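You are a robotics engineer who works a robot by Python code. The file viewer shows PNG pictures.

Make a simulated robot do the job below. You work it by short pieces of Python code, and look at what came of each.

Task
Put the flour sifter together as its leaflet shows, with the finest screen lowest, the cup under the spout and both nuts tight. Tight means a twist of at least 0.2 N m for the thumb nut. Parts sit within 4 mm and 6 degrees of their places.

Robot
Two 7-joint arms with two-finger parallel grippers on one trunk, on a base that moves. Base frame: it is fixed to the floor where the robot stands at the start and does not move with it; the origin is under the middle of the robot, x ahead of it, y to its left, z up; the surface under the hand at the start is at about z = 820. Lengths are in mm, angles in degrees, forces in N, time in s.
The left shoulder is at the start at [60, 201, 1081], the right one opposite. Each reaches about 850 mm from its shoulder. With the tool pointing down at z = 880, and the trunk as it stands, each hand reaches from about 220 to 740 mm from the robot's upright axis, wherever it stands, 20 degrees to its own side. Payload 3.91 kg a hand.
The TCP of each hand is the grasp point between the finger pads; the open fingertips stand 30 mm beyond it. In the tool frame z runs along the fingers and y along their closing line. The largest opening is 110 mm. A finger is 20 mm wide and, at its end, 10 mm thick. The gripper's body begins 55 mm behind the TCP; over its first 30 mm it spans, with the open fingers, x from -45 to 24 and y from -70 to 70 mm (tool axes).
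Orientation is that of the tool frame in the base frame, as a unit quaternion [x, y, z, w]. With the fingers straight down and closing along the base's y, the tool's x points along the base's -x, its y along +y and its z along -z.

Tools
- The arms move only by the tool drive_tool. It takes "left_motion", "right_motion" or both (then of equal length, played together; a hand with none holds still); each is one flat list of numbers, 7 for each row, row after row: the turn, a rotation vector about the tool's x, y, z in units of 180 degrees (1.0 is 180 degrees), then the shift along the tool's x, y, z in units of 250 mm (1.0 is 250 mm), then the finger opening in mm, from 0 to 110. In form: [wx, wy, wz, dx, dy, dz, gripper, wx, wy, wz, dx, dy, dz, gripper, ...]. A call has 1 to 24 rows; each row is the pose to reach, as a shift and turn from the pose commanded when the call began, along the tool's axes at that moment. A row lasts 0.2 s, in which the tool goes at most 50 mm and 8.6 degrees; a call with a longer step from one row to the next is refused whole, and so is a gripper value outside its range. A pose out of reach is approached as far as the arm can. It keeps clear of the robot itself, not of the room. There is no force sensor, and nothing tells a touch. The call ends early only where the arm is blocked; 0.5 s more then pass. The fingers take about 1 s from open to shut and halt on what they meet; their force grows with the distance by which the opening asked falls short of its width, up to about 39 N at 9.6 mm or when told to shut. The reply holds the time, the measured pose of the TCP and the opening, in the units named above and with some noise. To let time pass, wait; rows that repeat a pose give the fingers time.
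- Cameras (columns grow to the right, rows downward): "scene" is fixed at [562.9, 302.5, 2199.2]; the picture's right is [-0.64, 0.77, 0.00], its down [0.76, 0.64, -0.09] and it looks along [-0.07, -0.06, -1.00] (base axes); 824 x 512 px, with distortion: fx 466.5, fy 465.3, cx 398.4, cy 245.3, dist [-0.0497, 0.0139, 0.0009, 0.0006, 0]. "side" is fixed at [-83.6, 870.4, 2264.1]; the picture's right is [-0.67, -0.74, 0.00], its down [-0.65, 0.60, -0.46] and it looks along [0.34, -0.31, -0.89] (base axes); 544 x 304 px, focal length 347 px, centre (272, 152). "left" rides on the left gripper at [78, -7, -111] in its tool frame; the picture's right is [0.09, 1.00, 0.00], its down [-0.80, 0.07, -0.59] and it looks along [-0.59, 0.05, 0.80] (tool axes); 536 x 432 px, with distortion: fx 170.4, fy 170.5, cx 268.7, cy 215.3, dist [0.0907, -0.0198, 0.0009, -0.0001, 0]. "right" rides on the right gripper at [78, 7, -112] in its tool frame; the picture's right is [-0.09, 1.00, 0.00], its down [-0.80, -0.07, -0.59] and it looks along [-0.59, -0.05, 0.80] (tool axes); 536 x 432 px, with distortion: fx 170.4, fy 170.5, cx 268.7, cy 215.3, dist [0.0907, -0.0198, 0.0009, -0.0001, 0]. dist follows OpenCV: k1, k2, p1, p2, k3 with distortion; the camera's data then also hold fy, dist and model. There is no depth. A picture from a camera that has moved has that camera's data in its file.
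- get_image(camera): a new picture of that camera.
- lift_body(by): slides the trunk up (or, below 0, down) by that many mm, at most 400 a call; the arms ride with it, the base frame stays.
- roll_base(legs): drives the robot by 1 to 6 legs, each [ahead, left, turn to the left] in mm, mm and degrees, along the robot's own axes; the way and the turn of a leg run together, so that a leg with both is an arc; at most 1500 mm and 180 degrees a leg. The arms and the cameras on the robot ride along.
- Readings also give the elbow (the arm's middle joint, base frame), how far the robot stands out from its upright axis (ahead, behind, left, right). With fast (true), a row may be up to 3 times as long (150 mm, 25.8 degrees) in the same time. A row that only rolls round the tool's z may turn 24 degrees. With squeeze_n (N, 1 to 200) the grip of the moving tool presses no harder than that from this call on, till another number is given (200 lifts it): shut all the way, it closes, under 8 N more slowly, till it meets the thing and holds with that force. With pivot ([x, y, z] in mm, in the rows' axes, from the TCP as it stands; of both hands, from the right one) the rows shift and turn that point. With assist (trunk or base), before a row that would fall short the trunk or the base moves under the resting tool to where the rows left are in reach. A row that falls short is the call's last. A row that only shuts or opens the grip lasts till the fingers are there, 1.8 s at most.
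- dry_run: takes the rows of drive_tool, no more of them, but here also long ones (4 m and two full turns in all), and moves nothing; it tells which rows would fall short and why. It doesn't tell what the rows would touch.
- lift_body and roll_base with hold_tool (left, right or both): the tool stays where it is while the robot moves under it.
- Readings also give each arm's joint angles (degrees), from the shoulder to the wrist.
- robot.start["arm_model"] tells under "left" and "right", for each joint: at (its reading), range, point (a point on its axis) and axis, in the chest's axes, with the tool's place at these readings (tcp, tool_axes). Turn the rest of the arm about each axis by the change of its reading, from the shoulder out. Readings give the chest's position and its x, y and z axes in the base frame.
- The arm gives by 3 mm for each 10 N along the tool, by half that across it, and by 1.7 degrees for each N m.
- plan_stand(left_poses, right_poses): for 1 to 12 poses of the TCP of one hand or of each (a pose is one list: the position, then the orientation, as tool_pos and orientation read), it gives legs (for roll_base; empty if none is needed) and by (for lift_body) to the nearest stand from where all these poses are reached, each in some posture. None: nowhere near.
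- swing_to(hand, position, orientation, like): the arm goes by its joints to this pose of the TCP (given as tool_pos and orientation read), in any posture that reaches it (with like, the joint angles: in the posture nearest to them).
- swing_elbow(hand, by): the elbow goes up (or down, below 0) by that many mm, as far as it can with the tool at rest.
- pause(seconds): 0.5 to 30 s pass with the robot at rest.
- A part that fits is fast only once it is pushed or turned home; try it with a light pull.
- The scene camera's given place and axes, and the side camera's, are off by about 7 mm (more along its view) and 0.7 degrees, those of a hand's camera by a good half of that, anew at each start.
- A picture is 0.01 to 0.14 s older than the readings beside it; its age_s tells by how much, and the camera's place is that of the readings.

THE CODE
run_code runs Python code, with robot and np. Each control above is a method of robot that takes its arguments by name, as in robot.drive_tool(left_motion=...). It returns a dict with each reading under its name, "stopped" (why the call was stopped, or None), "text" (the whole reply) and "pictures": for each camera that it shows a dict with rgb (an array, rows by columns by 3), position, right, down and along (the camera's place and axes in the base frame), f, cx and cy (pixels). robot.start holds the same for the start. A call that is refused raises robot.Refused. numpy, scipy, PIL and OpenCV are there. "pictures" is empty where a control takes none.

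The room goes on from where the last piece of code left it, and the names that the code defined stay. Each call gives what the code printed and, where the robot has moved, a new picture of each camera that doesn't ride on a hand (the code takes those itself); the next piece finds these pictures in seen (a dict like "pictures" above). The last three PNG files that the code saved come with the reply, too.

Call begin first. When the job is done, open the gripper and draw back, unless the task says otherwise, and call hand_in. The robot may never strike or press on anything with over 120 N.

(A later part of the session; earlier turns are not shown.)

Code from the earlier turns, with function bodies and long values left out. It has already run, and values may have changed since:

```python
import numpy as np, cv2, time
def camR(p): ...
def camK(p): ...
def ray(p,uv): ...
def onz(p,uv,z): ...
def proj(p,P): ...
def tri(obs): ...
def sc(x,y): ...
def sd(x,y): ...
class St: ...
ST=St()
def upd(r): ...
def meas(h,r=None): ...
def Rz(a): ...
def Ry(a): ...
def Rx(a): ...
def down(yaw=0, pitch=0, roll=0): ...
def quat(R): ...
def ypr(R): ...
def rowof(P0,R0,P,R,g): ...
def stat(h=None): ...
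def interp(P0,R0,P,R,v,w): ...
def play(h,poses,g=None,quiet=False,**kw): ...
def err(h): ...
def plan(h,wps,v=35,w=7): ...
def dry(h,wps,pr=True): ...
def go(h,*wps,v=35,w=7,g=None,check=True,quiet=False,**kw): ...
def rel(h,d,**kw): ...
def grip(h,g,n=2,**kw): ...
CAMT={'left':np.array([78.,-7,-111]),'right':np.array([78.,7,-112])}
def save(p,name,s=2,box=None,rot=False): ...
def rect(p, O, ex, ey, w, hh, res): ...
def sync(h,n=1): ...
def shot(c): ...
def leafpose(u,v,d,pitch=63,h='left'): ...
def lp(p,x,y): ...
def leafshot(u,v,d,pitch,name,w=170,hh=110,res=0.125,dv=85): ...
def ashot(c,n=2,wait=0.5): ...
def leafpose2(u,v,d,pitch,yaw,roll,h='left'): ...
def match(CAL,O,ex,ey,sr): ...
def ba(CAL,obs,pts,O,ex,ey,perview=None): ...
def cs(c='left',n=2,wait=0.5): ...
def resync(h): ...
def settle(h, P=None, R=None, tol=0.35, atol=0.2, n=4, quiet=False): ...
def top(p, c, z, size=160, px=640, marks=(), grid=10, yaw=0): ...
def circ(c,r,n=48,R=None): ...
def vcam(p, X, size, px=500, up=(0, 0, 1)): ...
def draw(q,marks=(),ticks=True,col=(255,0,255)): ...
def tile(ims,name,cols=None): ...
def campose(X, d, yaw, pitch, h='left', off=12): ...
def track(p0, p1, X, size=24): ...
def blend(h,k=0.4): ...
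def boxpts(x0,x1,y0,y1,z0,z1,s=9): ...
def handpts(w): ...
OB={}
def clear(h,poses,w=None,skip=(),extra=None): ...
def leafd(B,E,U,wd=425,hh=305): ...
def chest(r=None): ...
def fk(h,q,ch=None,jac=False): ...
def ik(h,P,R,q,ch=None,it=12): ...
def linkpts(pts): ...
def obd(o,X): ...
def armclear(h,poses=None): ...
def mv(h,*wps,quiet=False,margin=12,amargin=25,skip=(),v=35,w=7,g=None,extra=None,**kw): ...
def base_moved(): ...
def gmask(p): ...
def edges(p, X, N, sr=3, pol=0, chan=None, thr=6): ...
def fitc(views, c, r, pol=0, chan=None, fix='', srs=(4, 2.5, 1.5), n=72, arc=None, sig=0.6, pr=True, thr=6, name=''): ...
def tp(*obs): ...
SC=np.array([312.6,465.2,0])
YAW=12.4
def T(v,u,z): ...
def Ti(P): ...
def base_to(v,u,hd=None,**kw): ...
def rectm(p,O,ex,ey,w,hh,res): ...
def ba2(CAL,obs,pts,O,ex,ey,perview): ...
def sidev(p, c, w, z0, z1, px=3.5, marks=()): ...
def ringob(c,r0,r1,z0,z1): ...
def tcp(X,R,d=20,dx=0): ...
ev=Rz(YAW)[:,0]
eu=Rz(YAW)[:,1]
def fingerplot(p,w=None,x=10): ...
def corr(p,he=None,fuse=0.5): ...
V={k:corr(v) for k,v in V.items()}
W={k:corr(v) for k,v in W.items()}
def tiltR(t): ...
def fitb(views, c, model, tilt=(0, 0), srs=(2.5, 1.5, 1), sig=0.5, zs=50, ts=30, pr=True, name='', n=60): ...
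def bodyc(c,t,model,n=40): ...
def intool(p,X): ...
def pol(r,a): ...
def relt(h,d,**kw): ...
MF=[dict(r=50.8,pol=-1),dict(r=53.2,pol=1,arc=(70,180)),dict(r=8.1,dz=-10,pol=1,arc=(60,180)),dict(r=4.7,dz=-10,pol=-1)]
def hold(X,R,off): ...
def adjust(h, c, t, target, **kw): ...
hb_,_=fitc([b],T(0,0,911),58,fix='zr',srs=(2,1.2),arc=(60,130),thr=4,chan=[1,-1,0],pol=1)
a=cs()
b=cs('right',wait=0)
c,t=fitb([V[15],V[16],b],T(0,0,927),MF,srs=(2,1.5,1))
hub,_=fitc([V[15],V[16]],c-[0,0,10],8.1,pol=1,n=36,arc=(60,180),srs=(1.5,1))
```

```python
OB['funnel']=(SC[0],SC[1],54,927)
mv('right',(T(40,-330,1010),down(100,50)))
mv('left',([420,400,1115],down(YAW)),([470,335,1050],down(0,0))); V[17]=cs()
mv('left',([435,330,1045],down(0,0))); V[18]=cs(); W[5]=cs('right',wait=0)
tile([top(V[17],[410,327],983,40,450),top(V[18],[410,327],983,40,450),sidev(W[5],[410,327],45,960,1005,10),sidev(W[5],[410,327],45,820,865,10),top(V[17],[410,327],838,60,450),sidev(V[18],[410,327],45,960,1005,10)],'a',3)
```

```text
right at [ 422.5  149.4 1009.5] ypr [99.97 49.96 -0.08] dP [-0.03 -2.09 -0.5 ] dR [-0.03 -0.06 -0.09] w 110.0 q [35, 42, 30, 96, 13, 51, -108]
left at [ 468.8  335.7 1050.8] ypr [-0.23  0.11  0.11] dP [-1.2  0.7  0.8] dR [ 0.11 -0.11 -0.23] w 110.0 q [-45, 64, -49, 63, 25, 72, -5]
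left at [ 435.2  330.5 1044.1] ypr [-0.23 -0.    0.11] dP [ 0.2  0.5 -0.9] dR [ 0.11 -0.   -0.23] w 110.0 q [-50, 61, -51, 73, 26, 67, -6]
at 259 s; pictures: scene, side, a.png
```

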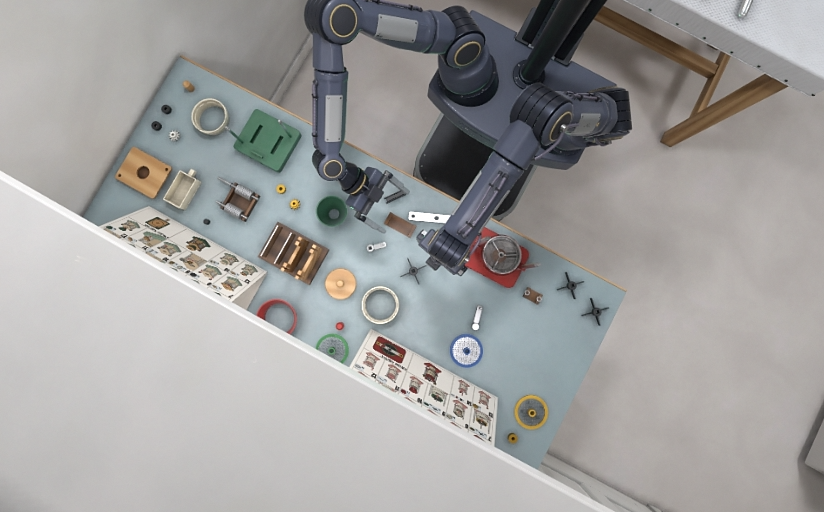

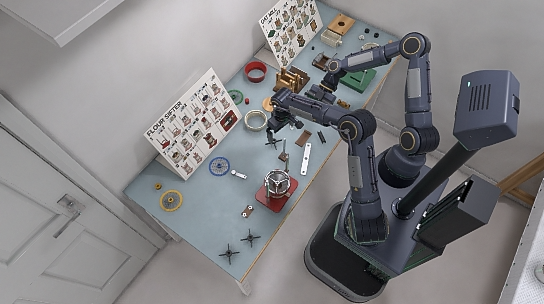

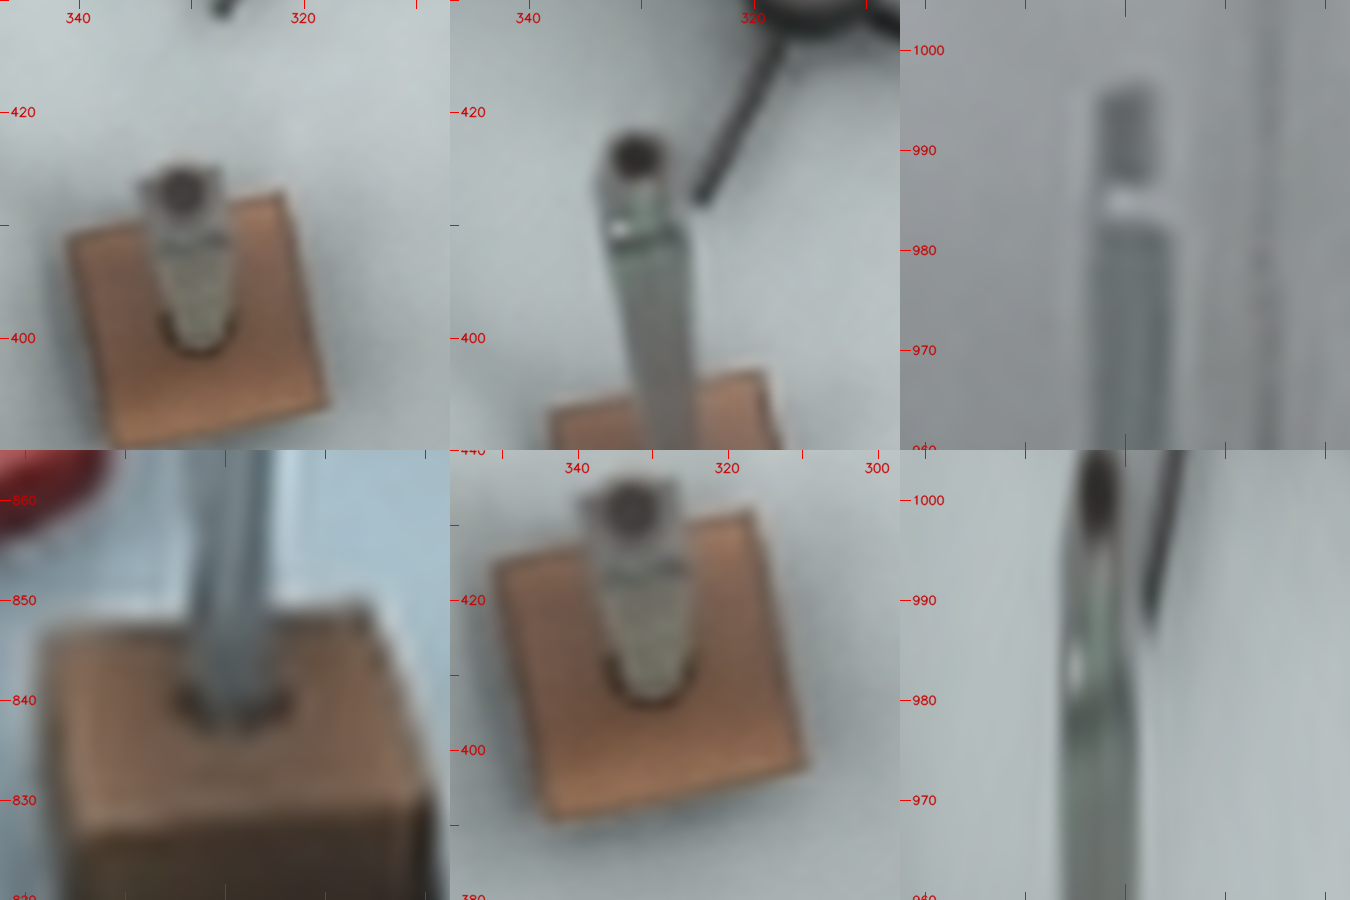

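```python
mv('left',([411,330.3,1040],down(YAW)),g=30,margin=8)
mv('left',[411,330.3,975],skip=('shaft',),v=12)
a=cs(); b=cs('right',wait=0)
tile([fingerplot(a),sidev(b,[411,330],100,930,1030,5)],'a')
```

```text
left at [ 410.9  330.  1040.7] ypr [12.52  0.01  0.11] dP [-0.1 -0.3  0.7] dR [0.11 0.01 0.12] w 30.2 q [-54, 60, -54, 80, 28, 65, 4]
left at [411.1 330.4 976.6] ypr [12.4   0.01  0.11] dP [0.1 0.1 1.6] dR [ 0.07  0.01 -0.04] w 30.2 q [-51, 65, -50, 83, 31, 57, 2]
at 263 s; pictures: scene, side, a.png
```

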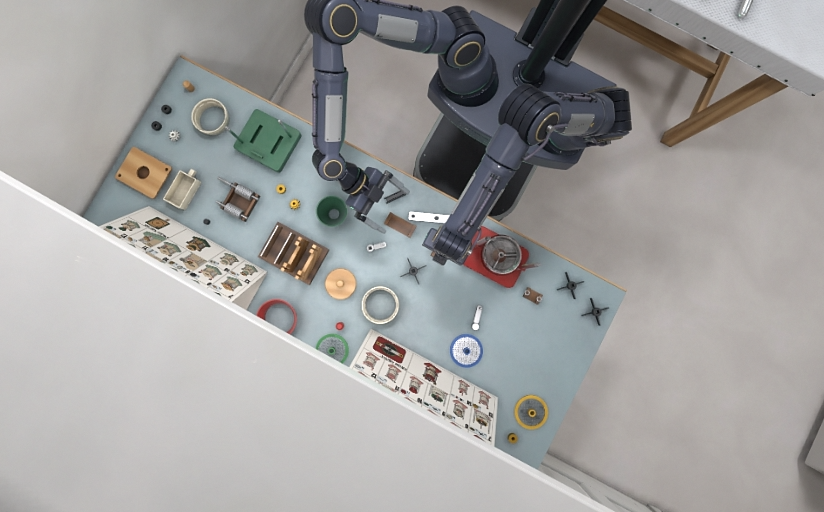

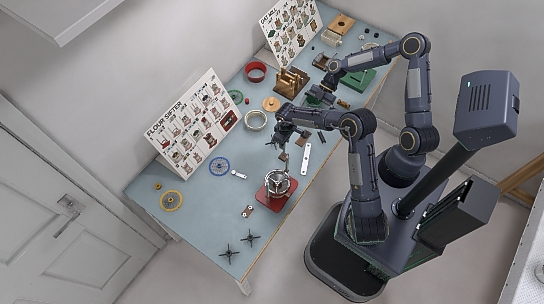

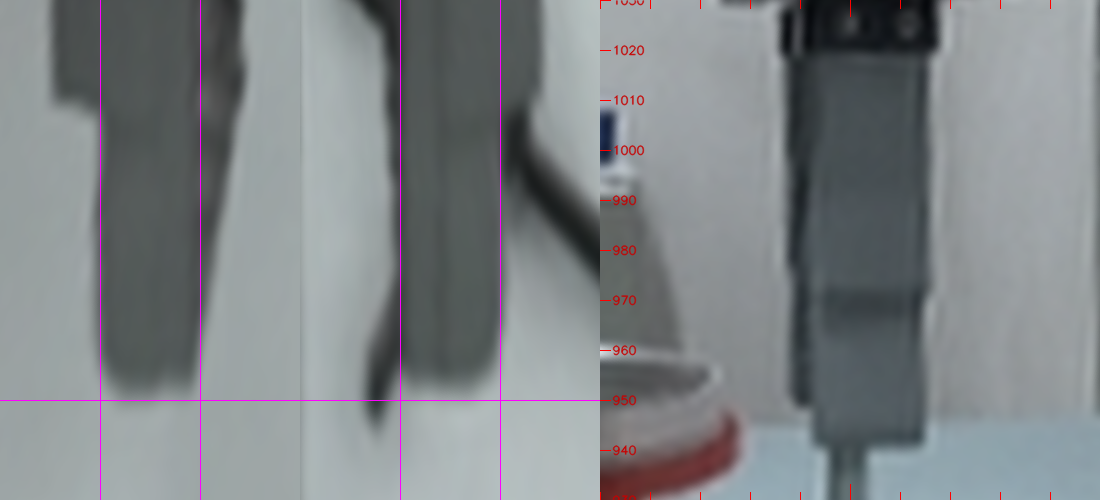

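```python
def toolplane(p,x,y0,y1,z0,z1,px=6,ys=(0,),zs=()):
    P,R=p['tool']; O=P+R@np.array([x,y1,z0]); a=rect(p,O,-R[:,1],R[:,2],y1-y0-1e-6,z1-z0-1e-6,1/px).copy()
    for y in ys:
        for k in range(0,a.shape[0],12): cv2.line(a,(int(round((y1-y)*px)),k),(int(round((y1-y)*px)),k+3),(255,0,255),1)
    for z in range(int(np.ceil(z0/10))*10,int(z1)+1,10):
        k=int(round((z-z0)*px)); cv2.line(a,(0,k),(10,k),(255,0,0),1); cv2.putText(a,str(z),(12,k+4),0,0.4,(200,0,0),1,cv2.LINE_AA)
    return a
i0=toolplane(a,0,-25,25,-20,170,4.5)
tile([i0],'a')
```

```text
at 263 s; pictures: a.png
```

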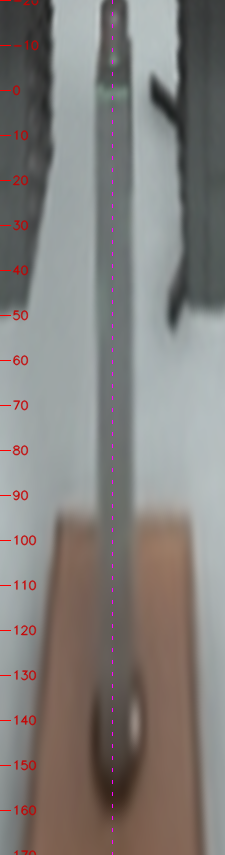

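```python
relt('left',[0.8,-0.4,0],quiet=True)
grip('left',0,n=1)
rel('left',[0,0,45],v=5)
a=cs(); b=cs('right',wait=0); P,R=a['tool']
tile([toolplane(a,0,-25,25,-10,190,4.5),sidev(b,P,100,830,1030,4.5)],'a')
```

```text
left at [410.5 330.3 975.7] ypr [12.4   0.01  0.11] dP [0.16 0.52 0.06] dR [ 0.04  0.   -0.03] w 6.6 q [-52, 65, -50, 83, 31, 56, 2]
left at [ 410.2  329.3 1022.1] ypr [12.4   0.01  0.11] dP [-0.14 -0.48  1.46] dR [ 0.04  0.   -0.03] w 6.6 q [-54, 61, -53, 81, 29, 62, 3]
at 268 s; pictures: scene, side, a.png
```

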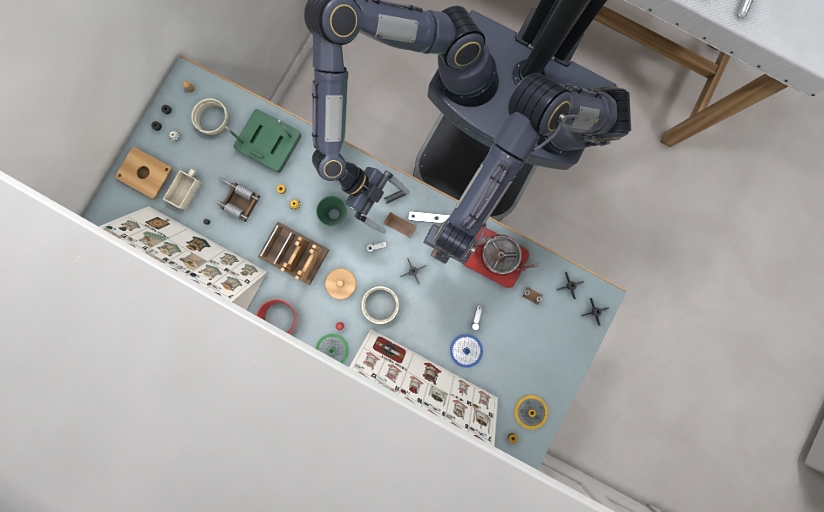

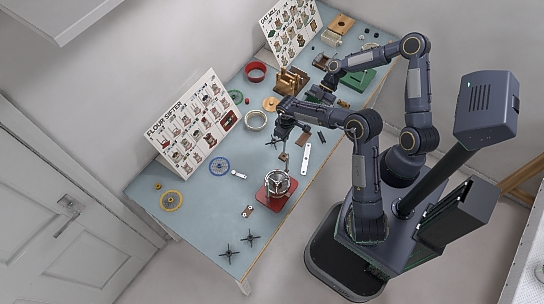

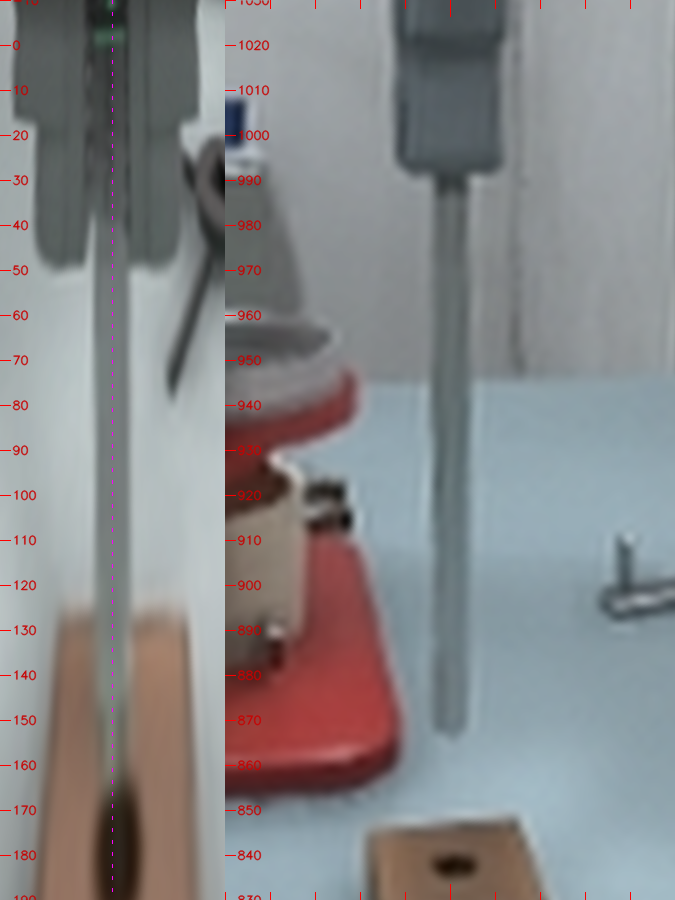

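```python
OB['shaft']=(410,329,24,840)
shx=np.vstack([circ([0,0,z],4,8) for z in range(30,156,10)]+[circ([0,0,154],4,8)])
mv('left',[410,330,1115],T(95,-20,1115),T(0,0,1115),extra=shx,v=20)
mv('left',T(0,-0.7,1080),extra=shx,v=10,skip=('funnel',))
mv('right',(T(45,-175,1030),down(115,42)))
a=cs(); b=cs('right',wait=0); P,R=a['tool']
tile([toolplane(a,0,-30,30,100,210,6),sidev(b,SC,110,880,990,6),vcam(a,T(0,0,920),60,660)['rgb']],'a')
```

```text
left at [ 312.4  465.5 1113.5] ypr [12.4   0.01  0.11] dP [-0.2  0.3 -1.5] dR [ 0.04  0.   -0.03] w 6.6 q [-60, 37, -68, 99, 15, 65, -8]
left at [ 310.3  464.  1080.2] ypr [12.4   0.01  0.11] dP [-2.45 -0.52  0.2 ] dR [ 0.02  0.   -0.02] w 6.6 q [-57, 39, -64, 102, 17, 60, -9]
right at [ 394.8  304.7 1027.8] ypr [114.88  42.04   0.15] dP [ 0.67  0.75 -2.2 ] dR [-0.01  0.12 -0.02] w 110.0 q [7, 49, 25, 88, 4, 52, -93]
at 276 s; pictures: scene, side, a.png
```

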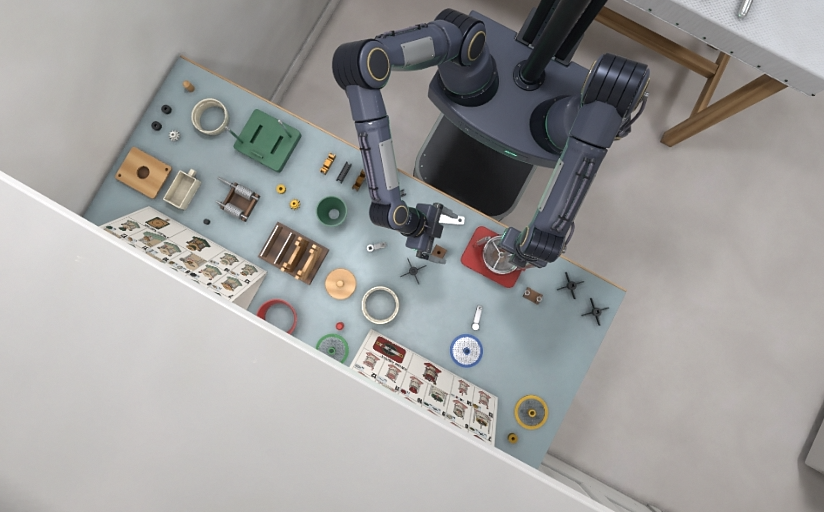

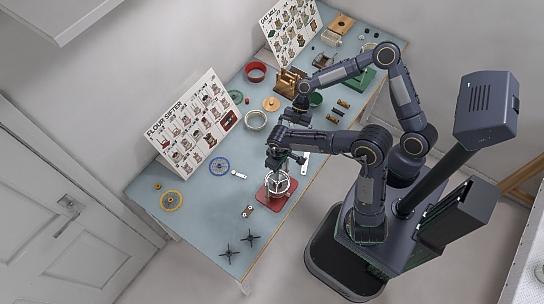

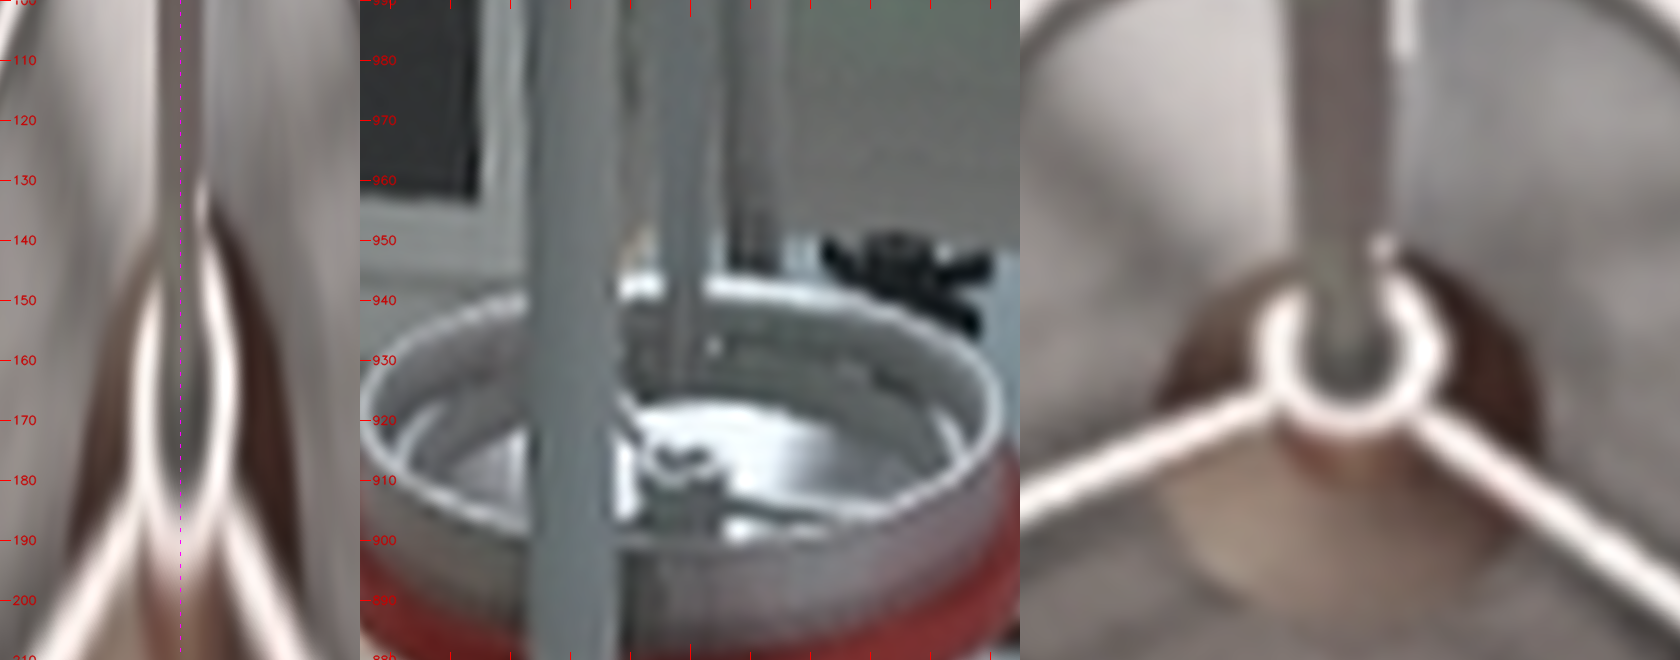

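```python
relt('left',[0,-0.6,0],quiet=True)
rel('left',[0,0,-8],v=2)
a=cs(); b=cs('right',wait=0); ims=[sidev(b,SC,70,890,960,6),vcam(a,T(0,0,918),50,420)['rgb']]
rel('left',[0,0,-6],v=1.5); 
rel('left',[0,0,-8],v=1.5)
a=cs(); b=cs('right',wait=0); ims+=[sidev(b,SC,70,890,960,6),vcam(a,T(0,0,918),50,420)['rgb']]
err('left'); tile(ims,'a')
```

```text
left at [ 312.5  462.8 1071.7] ypr [12.4   0.01  0.11] dP [ 0.6  -0.92 -0.38] dR [ 0.01  0.   -0.01] w 6.6 q [-56, 40, -64, 102, 18, 58, -10]
left at [ 310.4  463.1 1066.1] ypr [12.52  0.01  0.11] dP [-1.5  -0.62  0.02] dR [0.01 0.   0.1 ] w 6.6 q [-56, 40, -64, 103, 19, 57, -11]
left at [ 311.6  464.6 1058.7] ypr [12.4   0.01  0.11] dP [-0.3   0.88  0.62] dR [ 0.01  0.   -0.01] w 6.6 q [-55, 41, -63, 103, 19, 56, -11]
left at [ 311.6  464.7 1058.7] ypr [12.4   0.01  0.11] dP [-0.3   0.98  0.62] dR [ 0.01  0.   -0.01] w 6.6 q [-55, 41, -63, 103, 19, 56, -11]
at 282 s; pictures: scene, side, a.png
```

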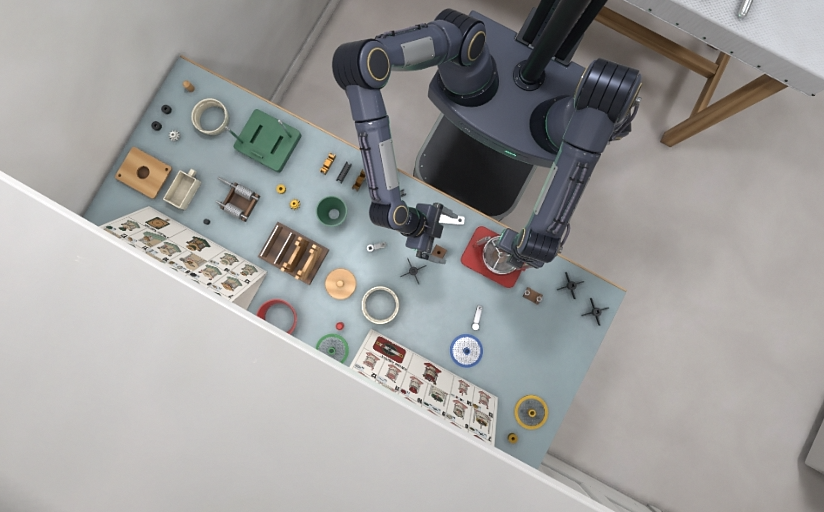

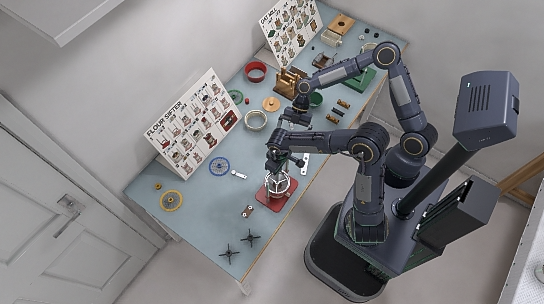

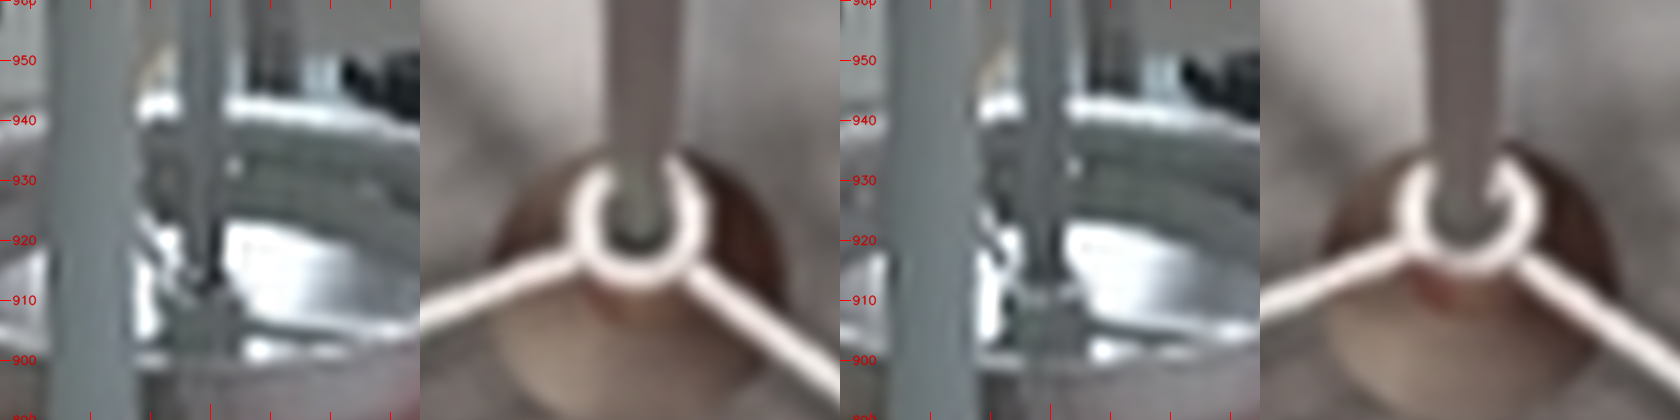

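```python
i0=toolplane(a,0,-20,20,-45,45,6)
grip('left',0,n=2,squeeze_n=4)
rel('left',[0,0,-10],v=1.5)
a=cs(); i1=toolplane(a,0,-20,20,-45,45,6)
grip('left',30,n=2,squeeze_n=200)
a=cs(); i2=toolplane(a,0,-20,20,-45,45,6)
mv('left',ST.cmd['left'][0]+[0,0,70],v=12,margin=5)
mv('right',(T(45,-190,1075),down(115,62)))
a=cs(); b=cs('right',wait=0)
tile([i0,i1,i2,sidev(b,SC,120,900,1100,2.7)],'a')
```

```text
left at [ 311.4  464.8 1058.9] ypr [12.4  -0.1   0.13] dP [-0.5   1.08  0.82] dR [ 0.    0.12 -0.01] w 7.4 q [-55, 41, -63, 103, 19, 56, -11]
left at [ 311.3  463.9 1052.4] ypr [12.4   0.01  0.11] dP [-0.6   0.18  4.32] dR [ 0.01  0.   -0.01] w 7.4 q [-54, 42, -62, 104, 20, 55, -12]
left at [ 310.4  464.4 1049.3] ypr [12.52 -0.1   0.13] dP [-1.5   0.68  1.22] dR [0.   0.12 0.1 ] w 30.3 q [-54, 42, -62, 104, 20, 55, -12]
left at [ 311.1  464.3 1118.1] ypr [12.52 -0.1   0.13] dP [-0.8   0.58  0.02] dR [0.   0.12 0.1 ] w 30.3 q [-61, 37, -68, 98, 15, 66, -8]
right at [ 397.   289.6 1075.4] ypr [115.38  62.16  -0.33] dP [-0.35  0.3   0.4 ] dR [ 0.21 -0.07  0.09] w 110.0 q [21, 51, 37, 87, 17, 58, -104]
at 290 s; pictures: scene, side, a.png
```

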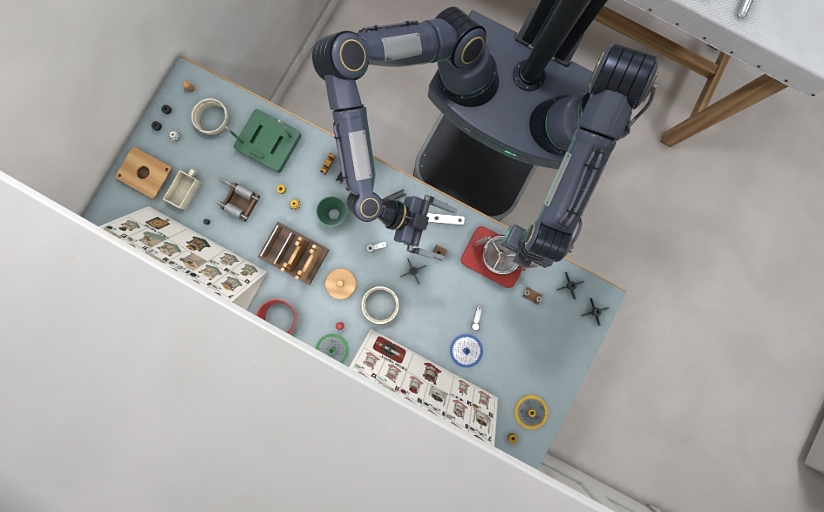

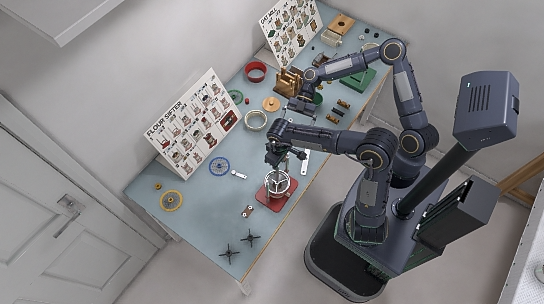

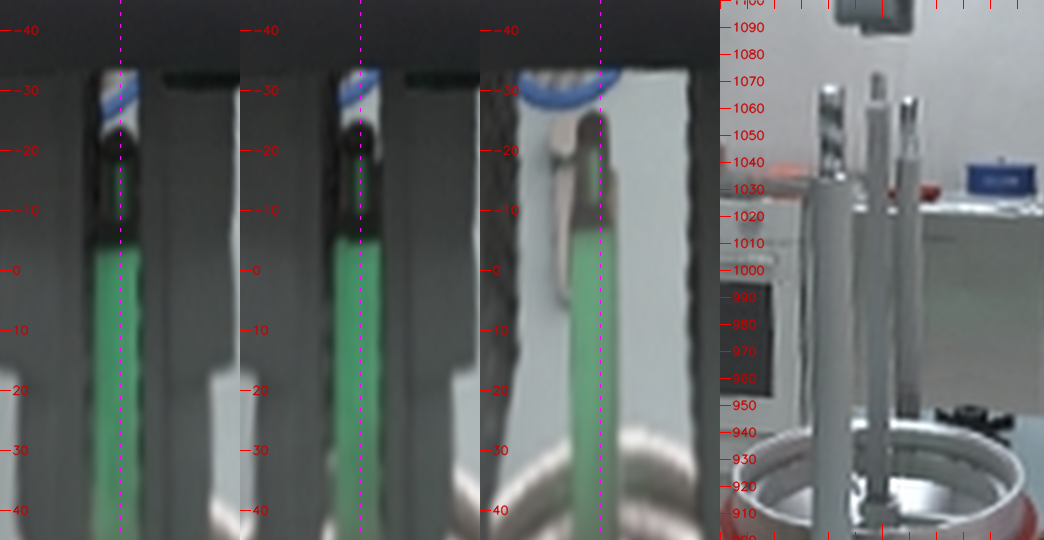

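```python
OB['rod']=(SC[0],SC[1],7,1075)
mv('left',T(0,0,1160),g=110,margin=5)
mv('right',(T(20,-400,1160),down(70,20)))
base_to(-400,40)
print(armclear('left')[0][:2],armclear('right')[0][:2])
```

```text
left at [ 311.8  465.1 1159.6] ypr [12.4   0.1  -0.13] dP [-0.8 -0.1 -0.4] dR [-0.2  -0.18 -0.05] w 110.0 q [-63, 34, -70, 93, 12, 73, -6]
right at [ 417.7   79.8 1160.1] ypr [70.   19.93 -0.04] dP [-0.33  0.97  0.1 ] dR [-0.08 -0.01 -0.01] w 110.0 q [14, 13, 16, 95, -8, 62, -56]
legs [[45.5, 208.1, 0.0]] None
[-86.7, 420.7, 12.0] [-84.7, 419.9, 1135.2] [-580.0, 10.0]
left P [ 313.2  679.7 1160.8] ypr [12.4   0.1  -0.13] w 110.0 q [-62.8, 34.0, -69.9, 93.0, 12.3, 73.1, -5.9]
right P [ 418.7  296.1 1160.2] ypr [70.   19.93 -0.04] w 110.0 q [13.7, 13.1, 15.9, 95.4, -7.7, 61.7, -55.5]
base v,u [-399.54   42.28    0.  ]
[(248, 'stand'), (261, 'table')] [(247, 'stand'), (260, 'table')]
at 299 s; pictures: scene, side
```

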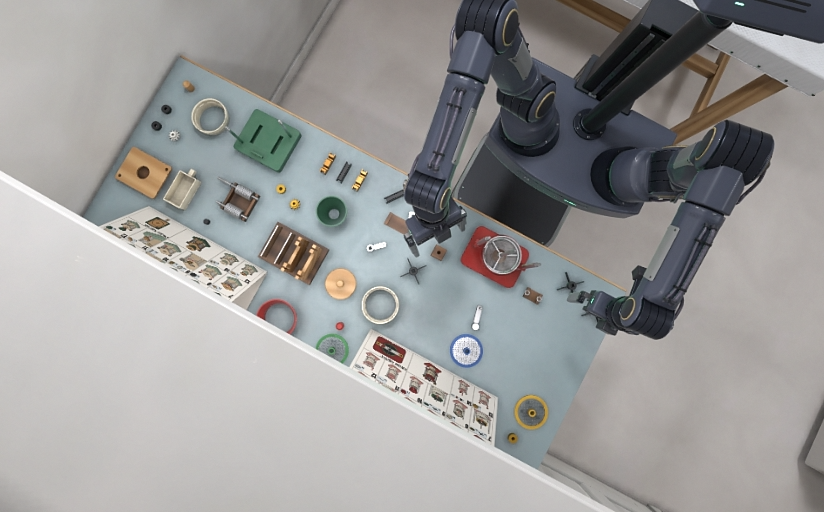

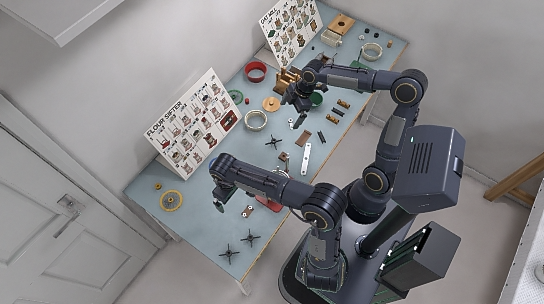

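```python
OB['blue']=(580,578,49,832); OB['yellow']=(595,838,49,832); OB['nut1']=(688,840,14,838); OB['crank2']=(482,535,40,845)
OB['rotL1']=(228,695,42,842); OB['rotL2']=(243,800,42,842)
mv('left',([520,790,1020],down(12,25)))
mv('left',campose([595,838,825],200,12,25,off=5)); V[20]=cs()
mv('left',campose([595,838,825],150,12,42,off=5)); V[21]=cs()
yl,_=fitc([V[20],V[21]],[595,838,822],48.5,chan=[1,0.5,-1.5],pol=1,name='yellow outer',srs=(8,4,2,1))
mv('left',([560,740,980],down(-20,35)))
mv('left',campose([580,578,825],200,-50,25,off=5)); V[22]=cs()
mv('left',campose([580,578,825],150,-50,42,off=5)); V[23]=cs()
bl,_=fitc([V[22],V[23],V[7]],[580,578,822],48.5,chan=[-1,0,1],pol=1,name='blue outer',arc=(70,180))
tile([top(V[20],yl,822,110,550),top(V[21],yl,822,110,550),top(V[22],bl,822,110,550),top(V[23],bl,822,110,550)],'a',2)
```

```text
left at [ 520.9  790.3 1018.7] ypr [11.83 24.77  0.23] dP [ 0.9  0.3 -1.3] dR [ 0.15  0.27 -0.08] w 110.0 q [-24, 56, -47, 72, 31, 38, -23]
left at [610.  849.6 929.5] ypr [11.83 24.77  0.23] dP [-0.76  1.09 -1.07] dR [ 0.15  0.27 -0.08] w 110.0 q [-3, 79, -45, 31, 33, 50, -17]
left at [615.2 850.8 897.4] ypr [11.87 42.18 -0.15] dP [-0.39  1.27  0.4 ] dR [-0.07 -0.2  -0.23] w 110.0 q [-2, 74, -29, 51, 40, 16, -38]
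yellow outer c [589.91 834.92 824.39] D 96.4 n [72, 72] med 0.10 off 0.2
left at [559.3 738.4 981.6] ypr [-19.76  34.75  -0.09] dP [-0.7 -1.6  1.6] dR [0.01 0.26 0.18] w 110.0 q [-7, 56, -20, 69, 33, 31, -62]
left at [598.2 567.8 930.8] ypr [-50.07  25.27  -0.06] dP [ 1.52 -1.22  0.23] dR [-0.24 -0.14 -0.09] w 110.0 q [-16, 76, -18, 42, 21, 52, -62]
left at [600.7 564.9 896.2] ypr [-50.    41.85  -0.16] dP [ 0.85 -0.34 -0.8 ] dR [ 0.04  0.19 -0.1 ] w 110.0 q [-6, 76, -4, 51, 34, 37, -84]
blue outer c [578.   577.64 823.85] D 96.6 n [44, 44, 44] med 0.08 off 0.7
at 313 s; pictures: scene, side, a.png
```

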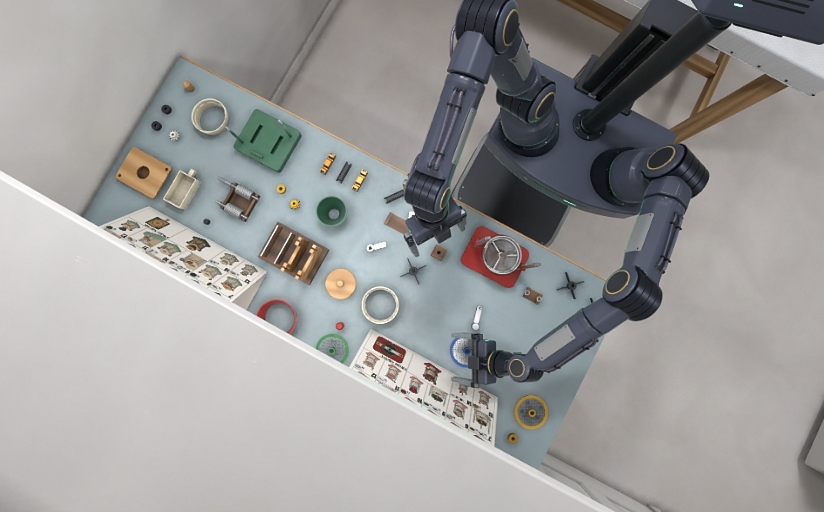

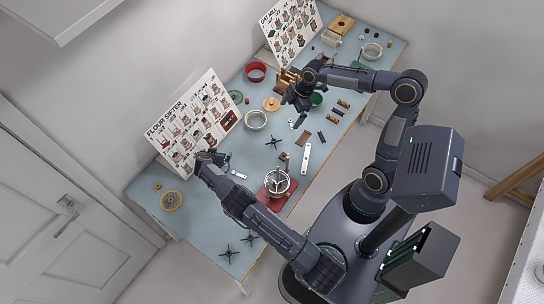

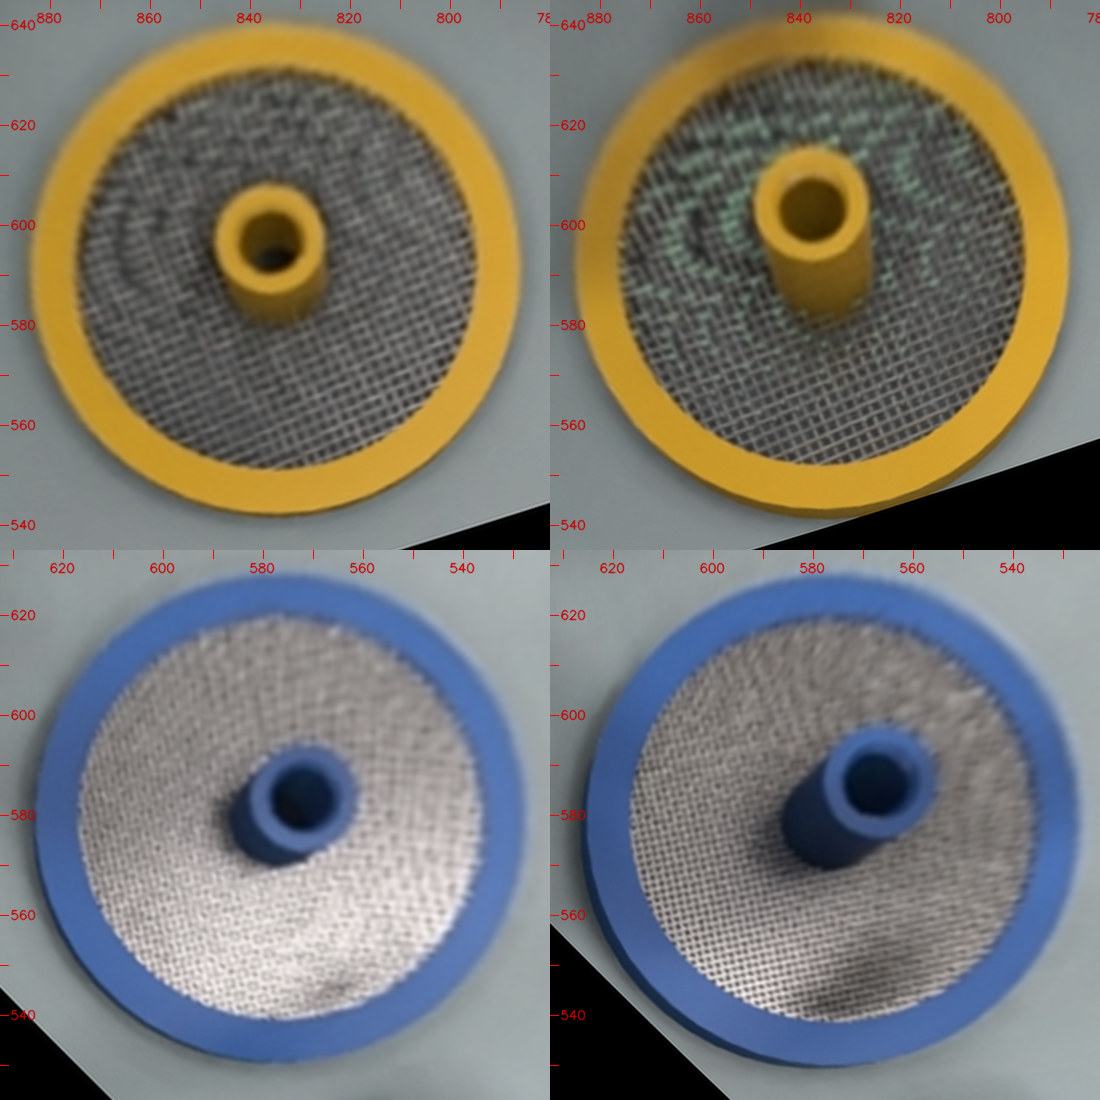

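```python
BCH=[-1,0,1]
hbB,r_=fitc([V[22],V[23],V[7]],bl+[0,0,10],10,chan=BCH,pol=1,name='hub',srs=(2.5,1.2),arc=(80,180),n=48)
fitc([V[22],V[23],V[7]],hbB,6,pol=-1,name='bore',srs=(1.5,1),n=36)
fitc([V[22],V[23],V[7]],bl,39.7,chan=BCH,pol=-1,name='inner',srs=(2,1))
YCH=[1,0.5,-1.5]
hbY,r_=fitc([V[20],V[21]],yl+[0,0,9],10,chan=YCH,pol=1,name='hub Y',srs=(2.5,1.2),arc=(80,180),n=48)
def corner(X,R): return np.array(X,float)-R@np.array([10,0,30.])   # TCP that puts the fingers' lowest corner at X
Rb=down(-50,43)
mv('left',(corner([578,577.6,845],Rb),Rb),g=38,margin=8)
a=cs()
def MS(ch): return [dict(r=48.3,pol=1,chan=ch,arc=(50,180)),dict(r=39.7,pol=-1,chan=ch),dict(r=10,dz=9.5,pol=1,chan=ch,arc=(80,180))]
c,t=fitb([a],[578,577.6,823.5],MS(BCH),ts=0.3,zs=0.5); print(intool(a,c))
tile([draw(vcam(a,c,120,600),[bodyc(c,t,MS(BCH))])],'a')
```

```text
hub c [578.09 577.68 834.03] D 19.7 n [27, 27, 27] med 0.09 off 0.7
bore c [578.09 577.47 832.7 ] D 11.9 n [36, 33, 36] med 0.14 off 0.9
inner c [578.03 577.56 823.77] D 79.9 n [72, 72, 72] med 0.09 off 0.9
hub Y c [589.68 834.85 834.74] D 20.0 n [26, 26] med 0.08 off 0.2
Traceback (most recent call last):
  File "code61", line 10, in <module>
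    mv('left',(corner([578,577.6,845],Rb),Rb),g=38,margin=8)
    ~~^^^^^^^^^^^^^^^^^^^^^^^^^^^^^^^^^^^^^^^^^^^^^^^^^^^^^^
RuntimeError: clearance [(5.8, 'crank2'), (13.7, 'blue'), (25.0, 'table')]
at 313 s; pictures: none, as the robot has not moved
```

```python
grip('left',38,n=1,quiet=True)
mv('left',(corner([578,577.6,845],Rb),Rb),margin=8)
a=cs()
def MS(ch): return [dict(r=48.3,pol=1,chan=ch,arc=(50,180)),dict(r=39.9,pol=-1,chan=ch),dict(r=10,dz=10.2,pol=1,chan=ch,arc=(80,180))]
c,t=fitb([a],[578,577.6,823.7],MS(BCH),ts=0.3,zs=0.5); print(intool(a,c))
tile([draw(vcam(a,c,120,600),[bodyc(c,t,MS(BCH))])],'a')
```

```text
left at [569.9 586.5 872.5] ypr [-50.13  43.11   0.36] dP [ 0.35 -1.17 -1.26] dR [ 0.09 -0.27  0.11] w 38.0 q [0, 73, 1, 61, 35, 30, -93]
 c [577.64 577.89 823.41] tilt [-0.05  0.21] n 120 med 0.11
[24.79 -0.92 44.54]
at 316 s; pictures: scene, side, a.png
```

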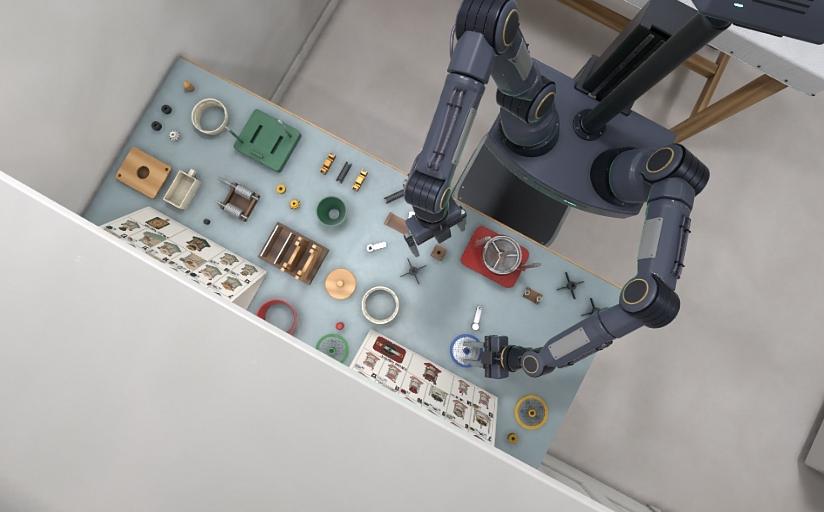

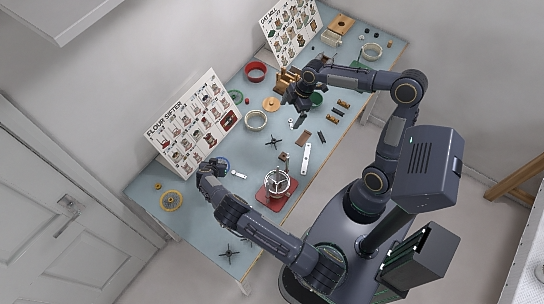

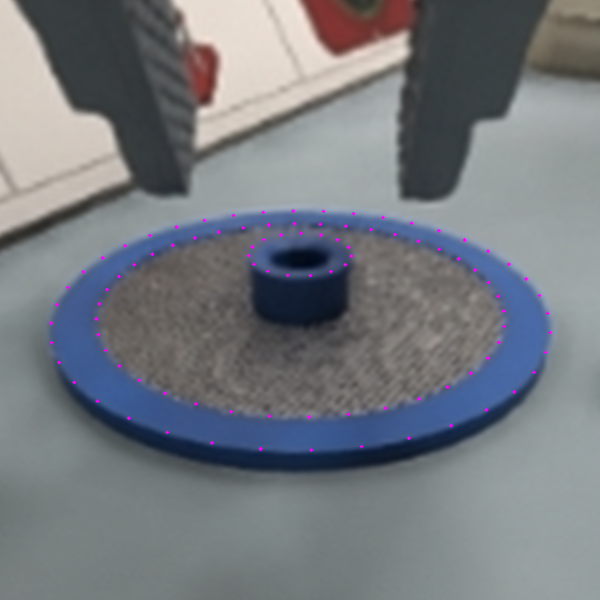

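```python
relt('left',[14.1,-0.9,13.8],v=4)
a0=cs(); c0,t0=fitb([a0],c,MS(BCH),ts=0.3,zs=0.5); print(intool(a0,c0))
grip('left',0,n=1)
rel('left',[0,0,20],v=4)
a=cs(); c,t=fitb([a],c0+[0,0,20],MS(BCH)); print(intool(a,c))
tile([draw(vcam(a0,c0,120,500),[]),draw(vcam(a,c,120,500),[bodyc(c,t,MS(BCH))])],'a')
```

```text
left at [568.2 589.  854.7] ypr [-50.13  43.11   0.36] dP [-0.26  1.68  1.15] dR [ 0.05 -0.16  0.07] w 38.0 q [1, 75, 2, 60, 35, 29, -95]
 c [578.25 578.4  823.77] tilt [-0.13  0.07] n 81 med 0.09
[10.54  0.29 32.68]
left at [567.2 586.5 854.7] ypr [-50.07  42.83   0.34] dP [-1.26 -0.82  1.15] dR [0.26 0.03 0.12] w 17.5 q [1, 75, 2, 60, 35, 29, -94]
left at [567.5 587.8 874.6] ypr [-50.07  42.83   0.34] dP [-0.96  0.48  1.05] dR [0.26 0.03 0.12] w 17.5 q [0, 73, 2, 62, 35, 30, -93]
 c [577.3  578.03 843.71] tilt [-0.12  0.25] n 81 med 0.10
[10.86  0.19 32.29]
at 320 s; pictures: scene, side, a.png
```

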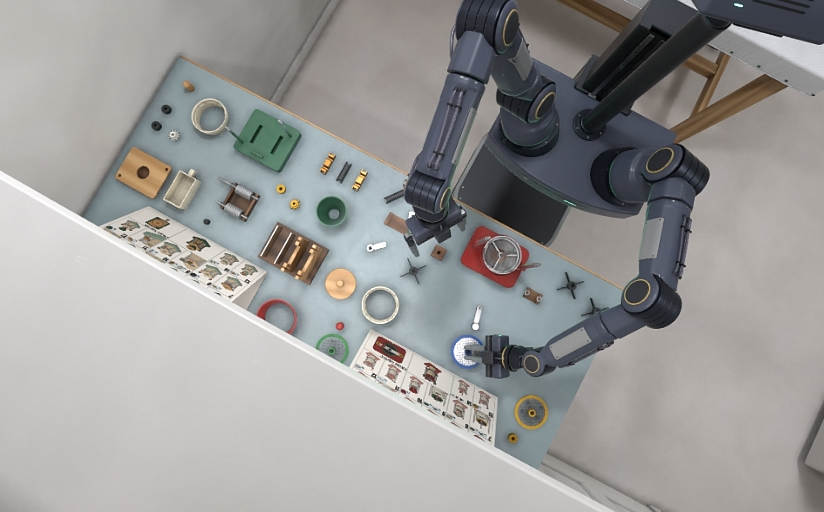

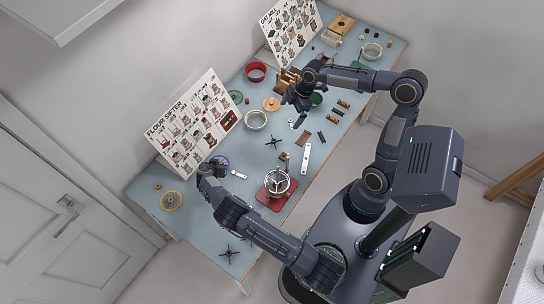

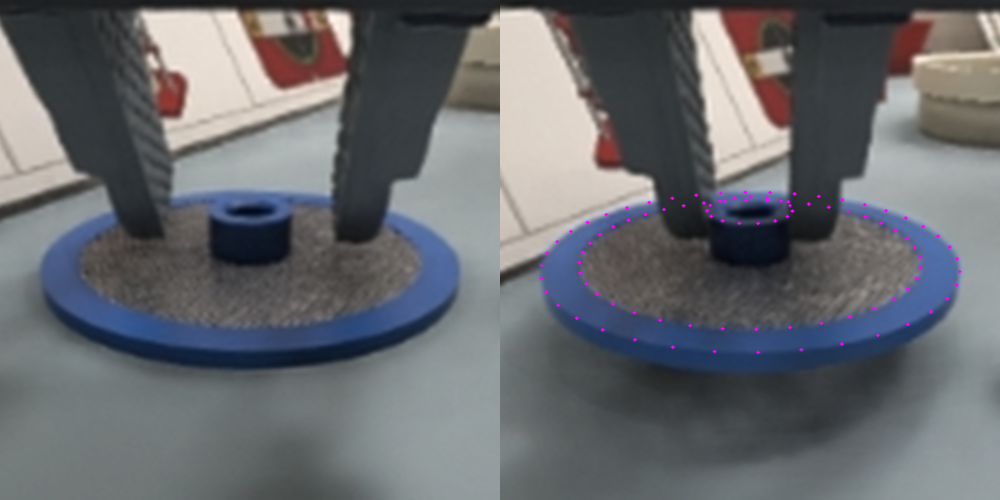

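```python
del OB['blue']
offS=np.array([10.8,0.2,32.3])
def discx(off,R,r,zs): return np.vstack([off+(circ([0,0,z],rr,24)@R) for z in zs for rr in (r,r*.6,r*.3)])
scx=discx(offS,Rb,49,(0,-4))
Rn=down(YAW,43)
def camat(C,yaw,pitch,h='right'):
    R=down(yaw,pitch); return (np.array(C,float)-R@CAMT[h],R)
mv('right',camat(T(70,-330,1150),110,45),camat(T(70,-290,1075),112,66))
mv('left',hold([540,640,900],Rb,offS),hold([480,660,1110],down(-25,43),offS),hold(T(20,60,1110),Rn,offS),hold(T(0,0,1105),Rn,offS),extra=scx,v=25,w=5,margin=8)
a=cs(); b=cs('right',wait=0)
tile([draw(vcam(a,T(0,0,1070),170,600),[]),sidev(b,SC,150,1000,1150,4)],'a')
```

```text
right at [ 398.9  322.3 1100. ] ypr [111.34  65.94   0.34] dP [-0.62 -1.6  -0.7 ] dR [-0.1   0.11 -0.35] w 110.0 q [38, 37, 28, 89, 25, 80, -120]
left at [ 297.7  461.5 1135.7] ypr [12.65 42.95 -0.16] dP [-1.14 -0.47 -0.29] dR [-0.13  0.03  0.14] w 17.5 q [-103, 41, -62, 118, -21, 27, 65]
at 331 s; pictures: scene, side, a.png
```

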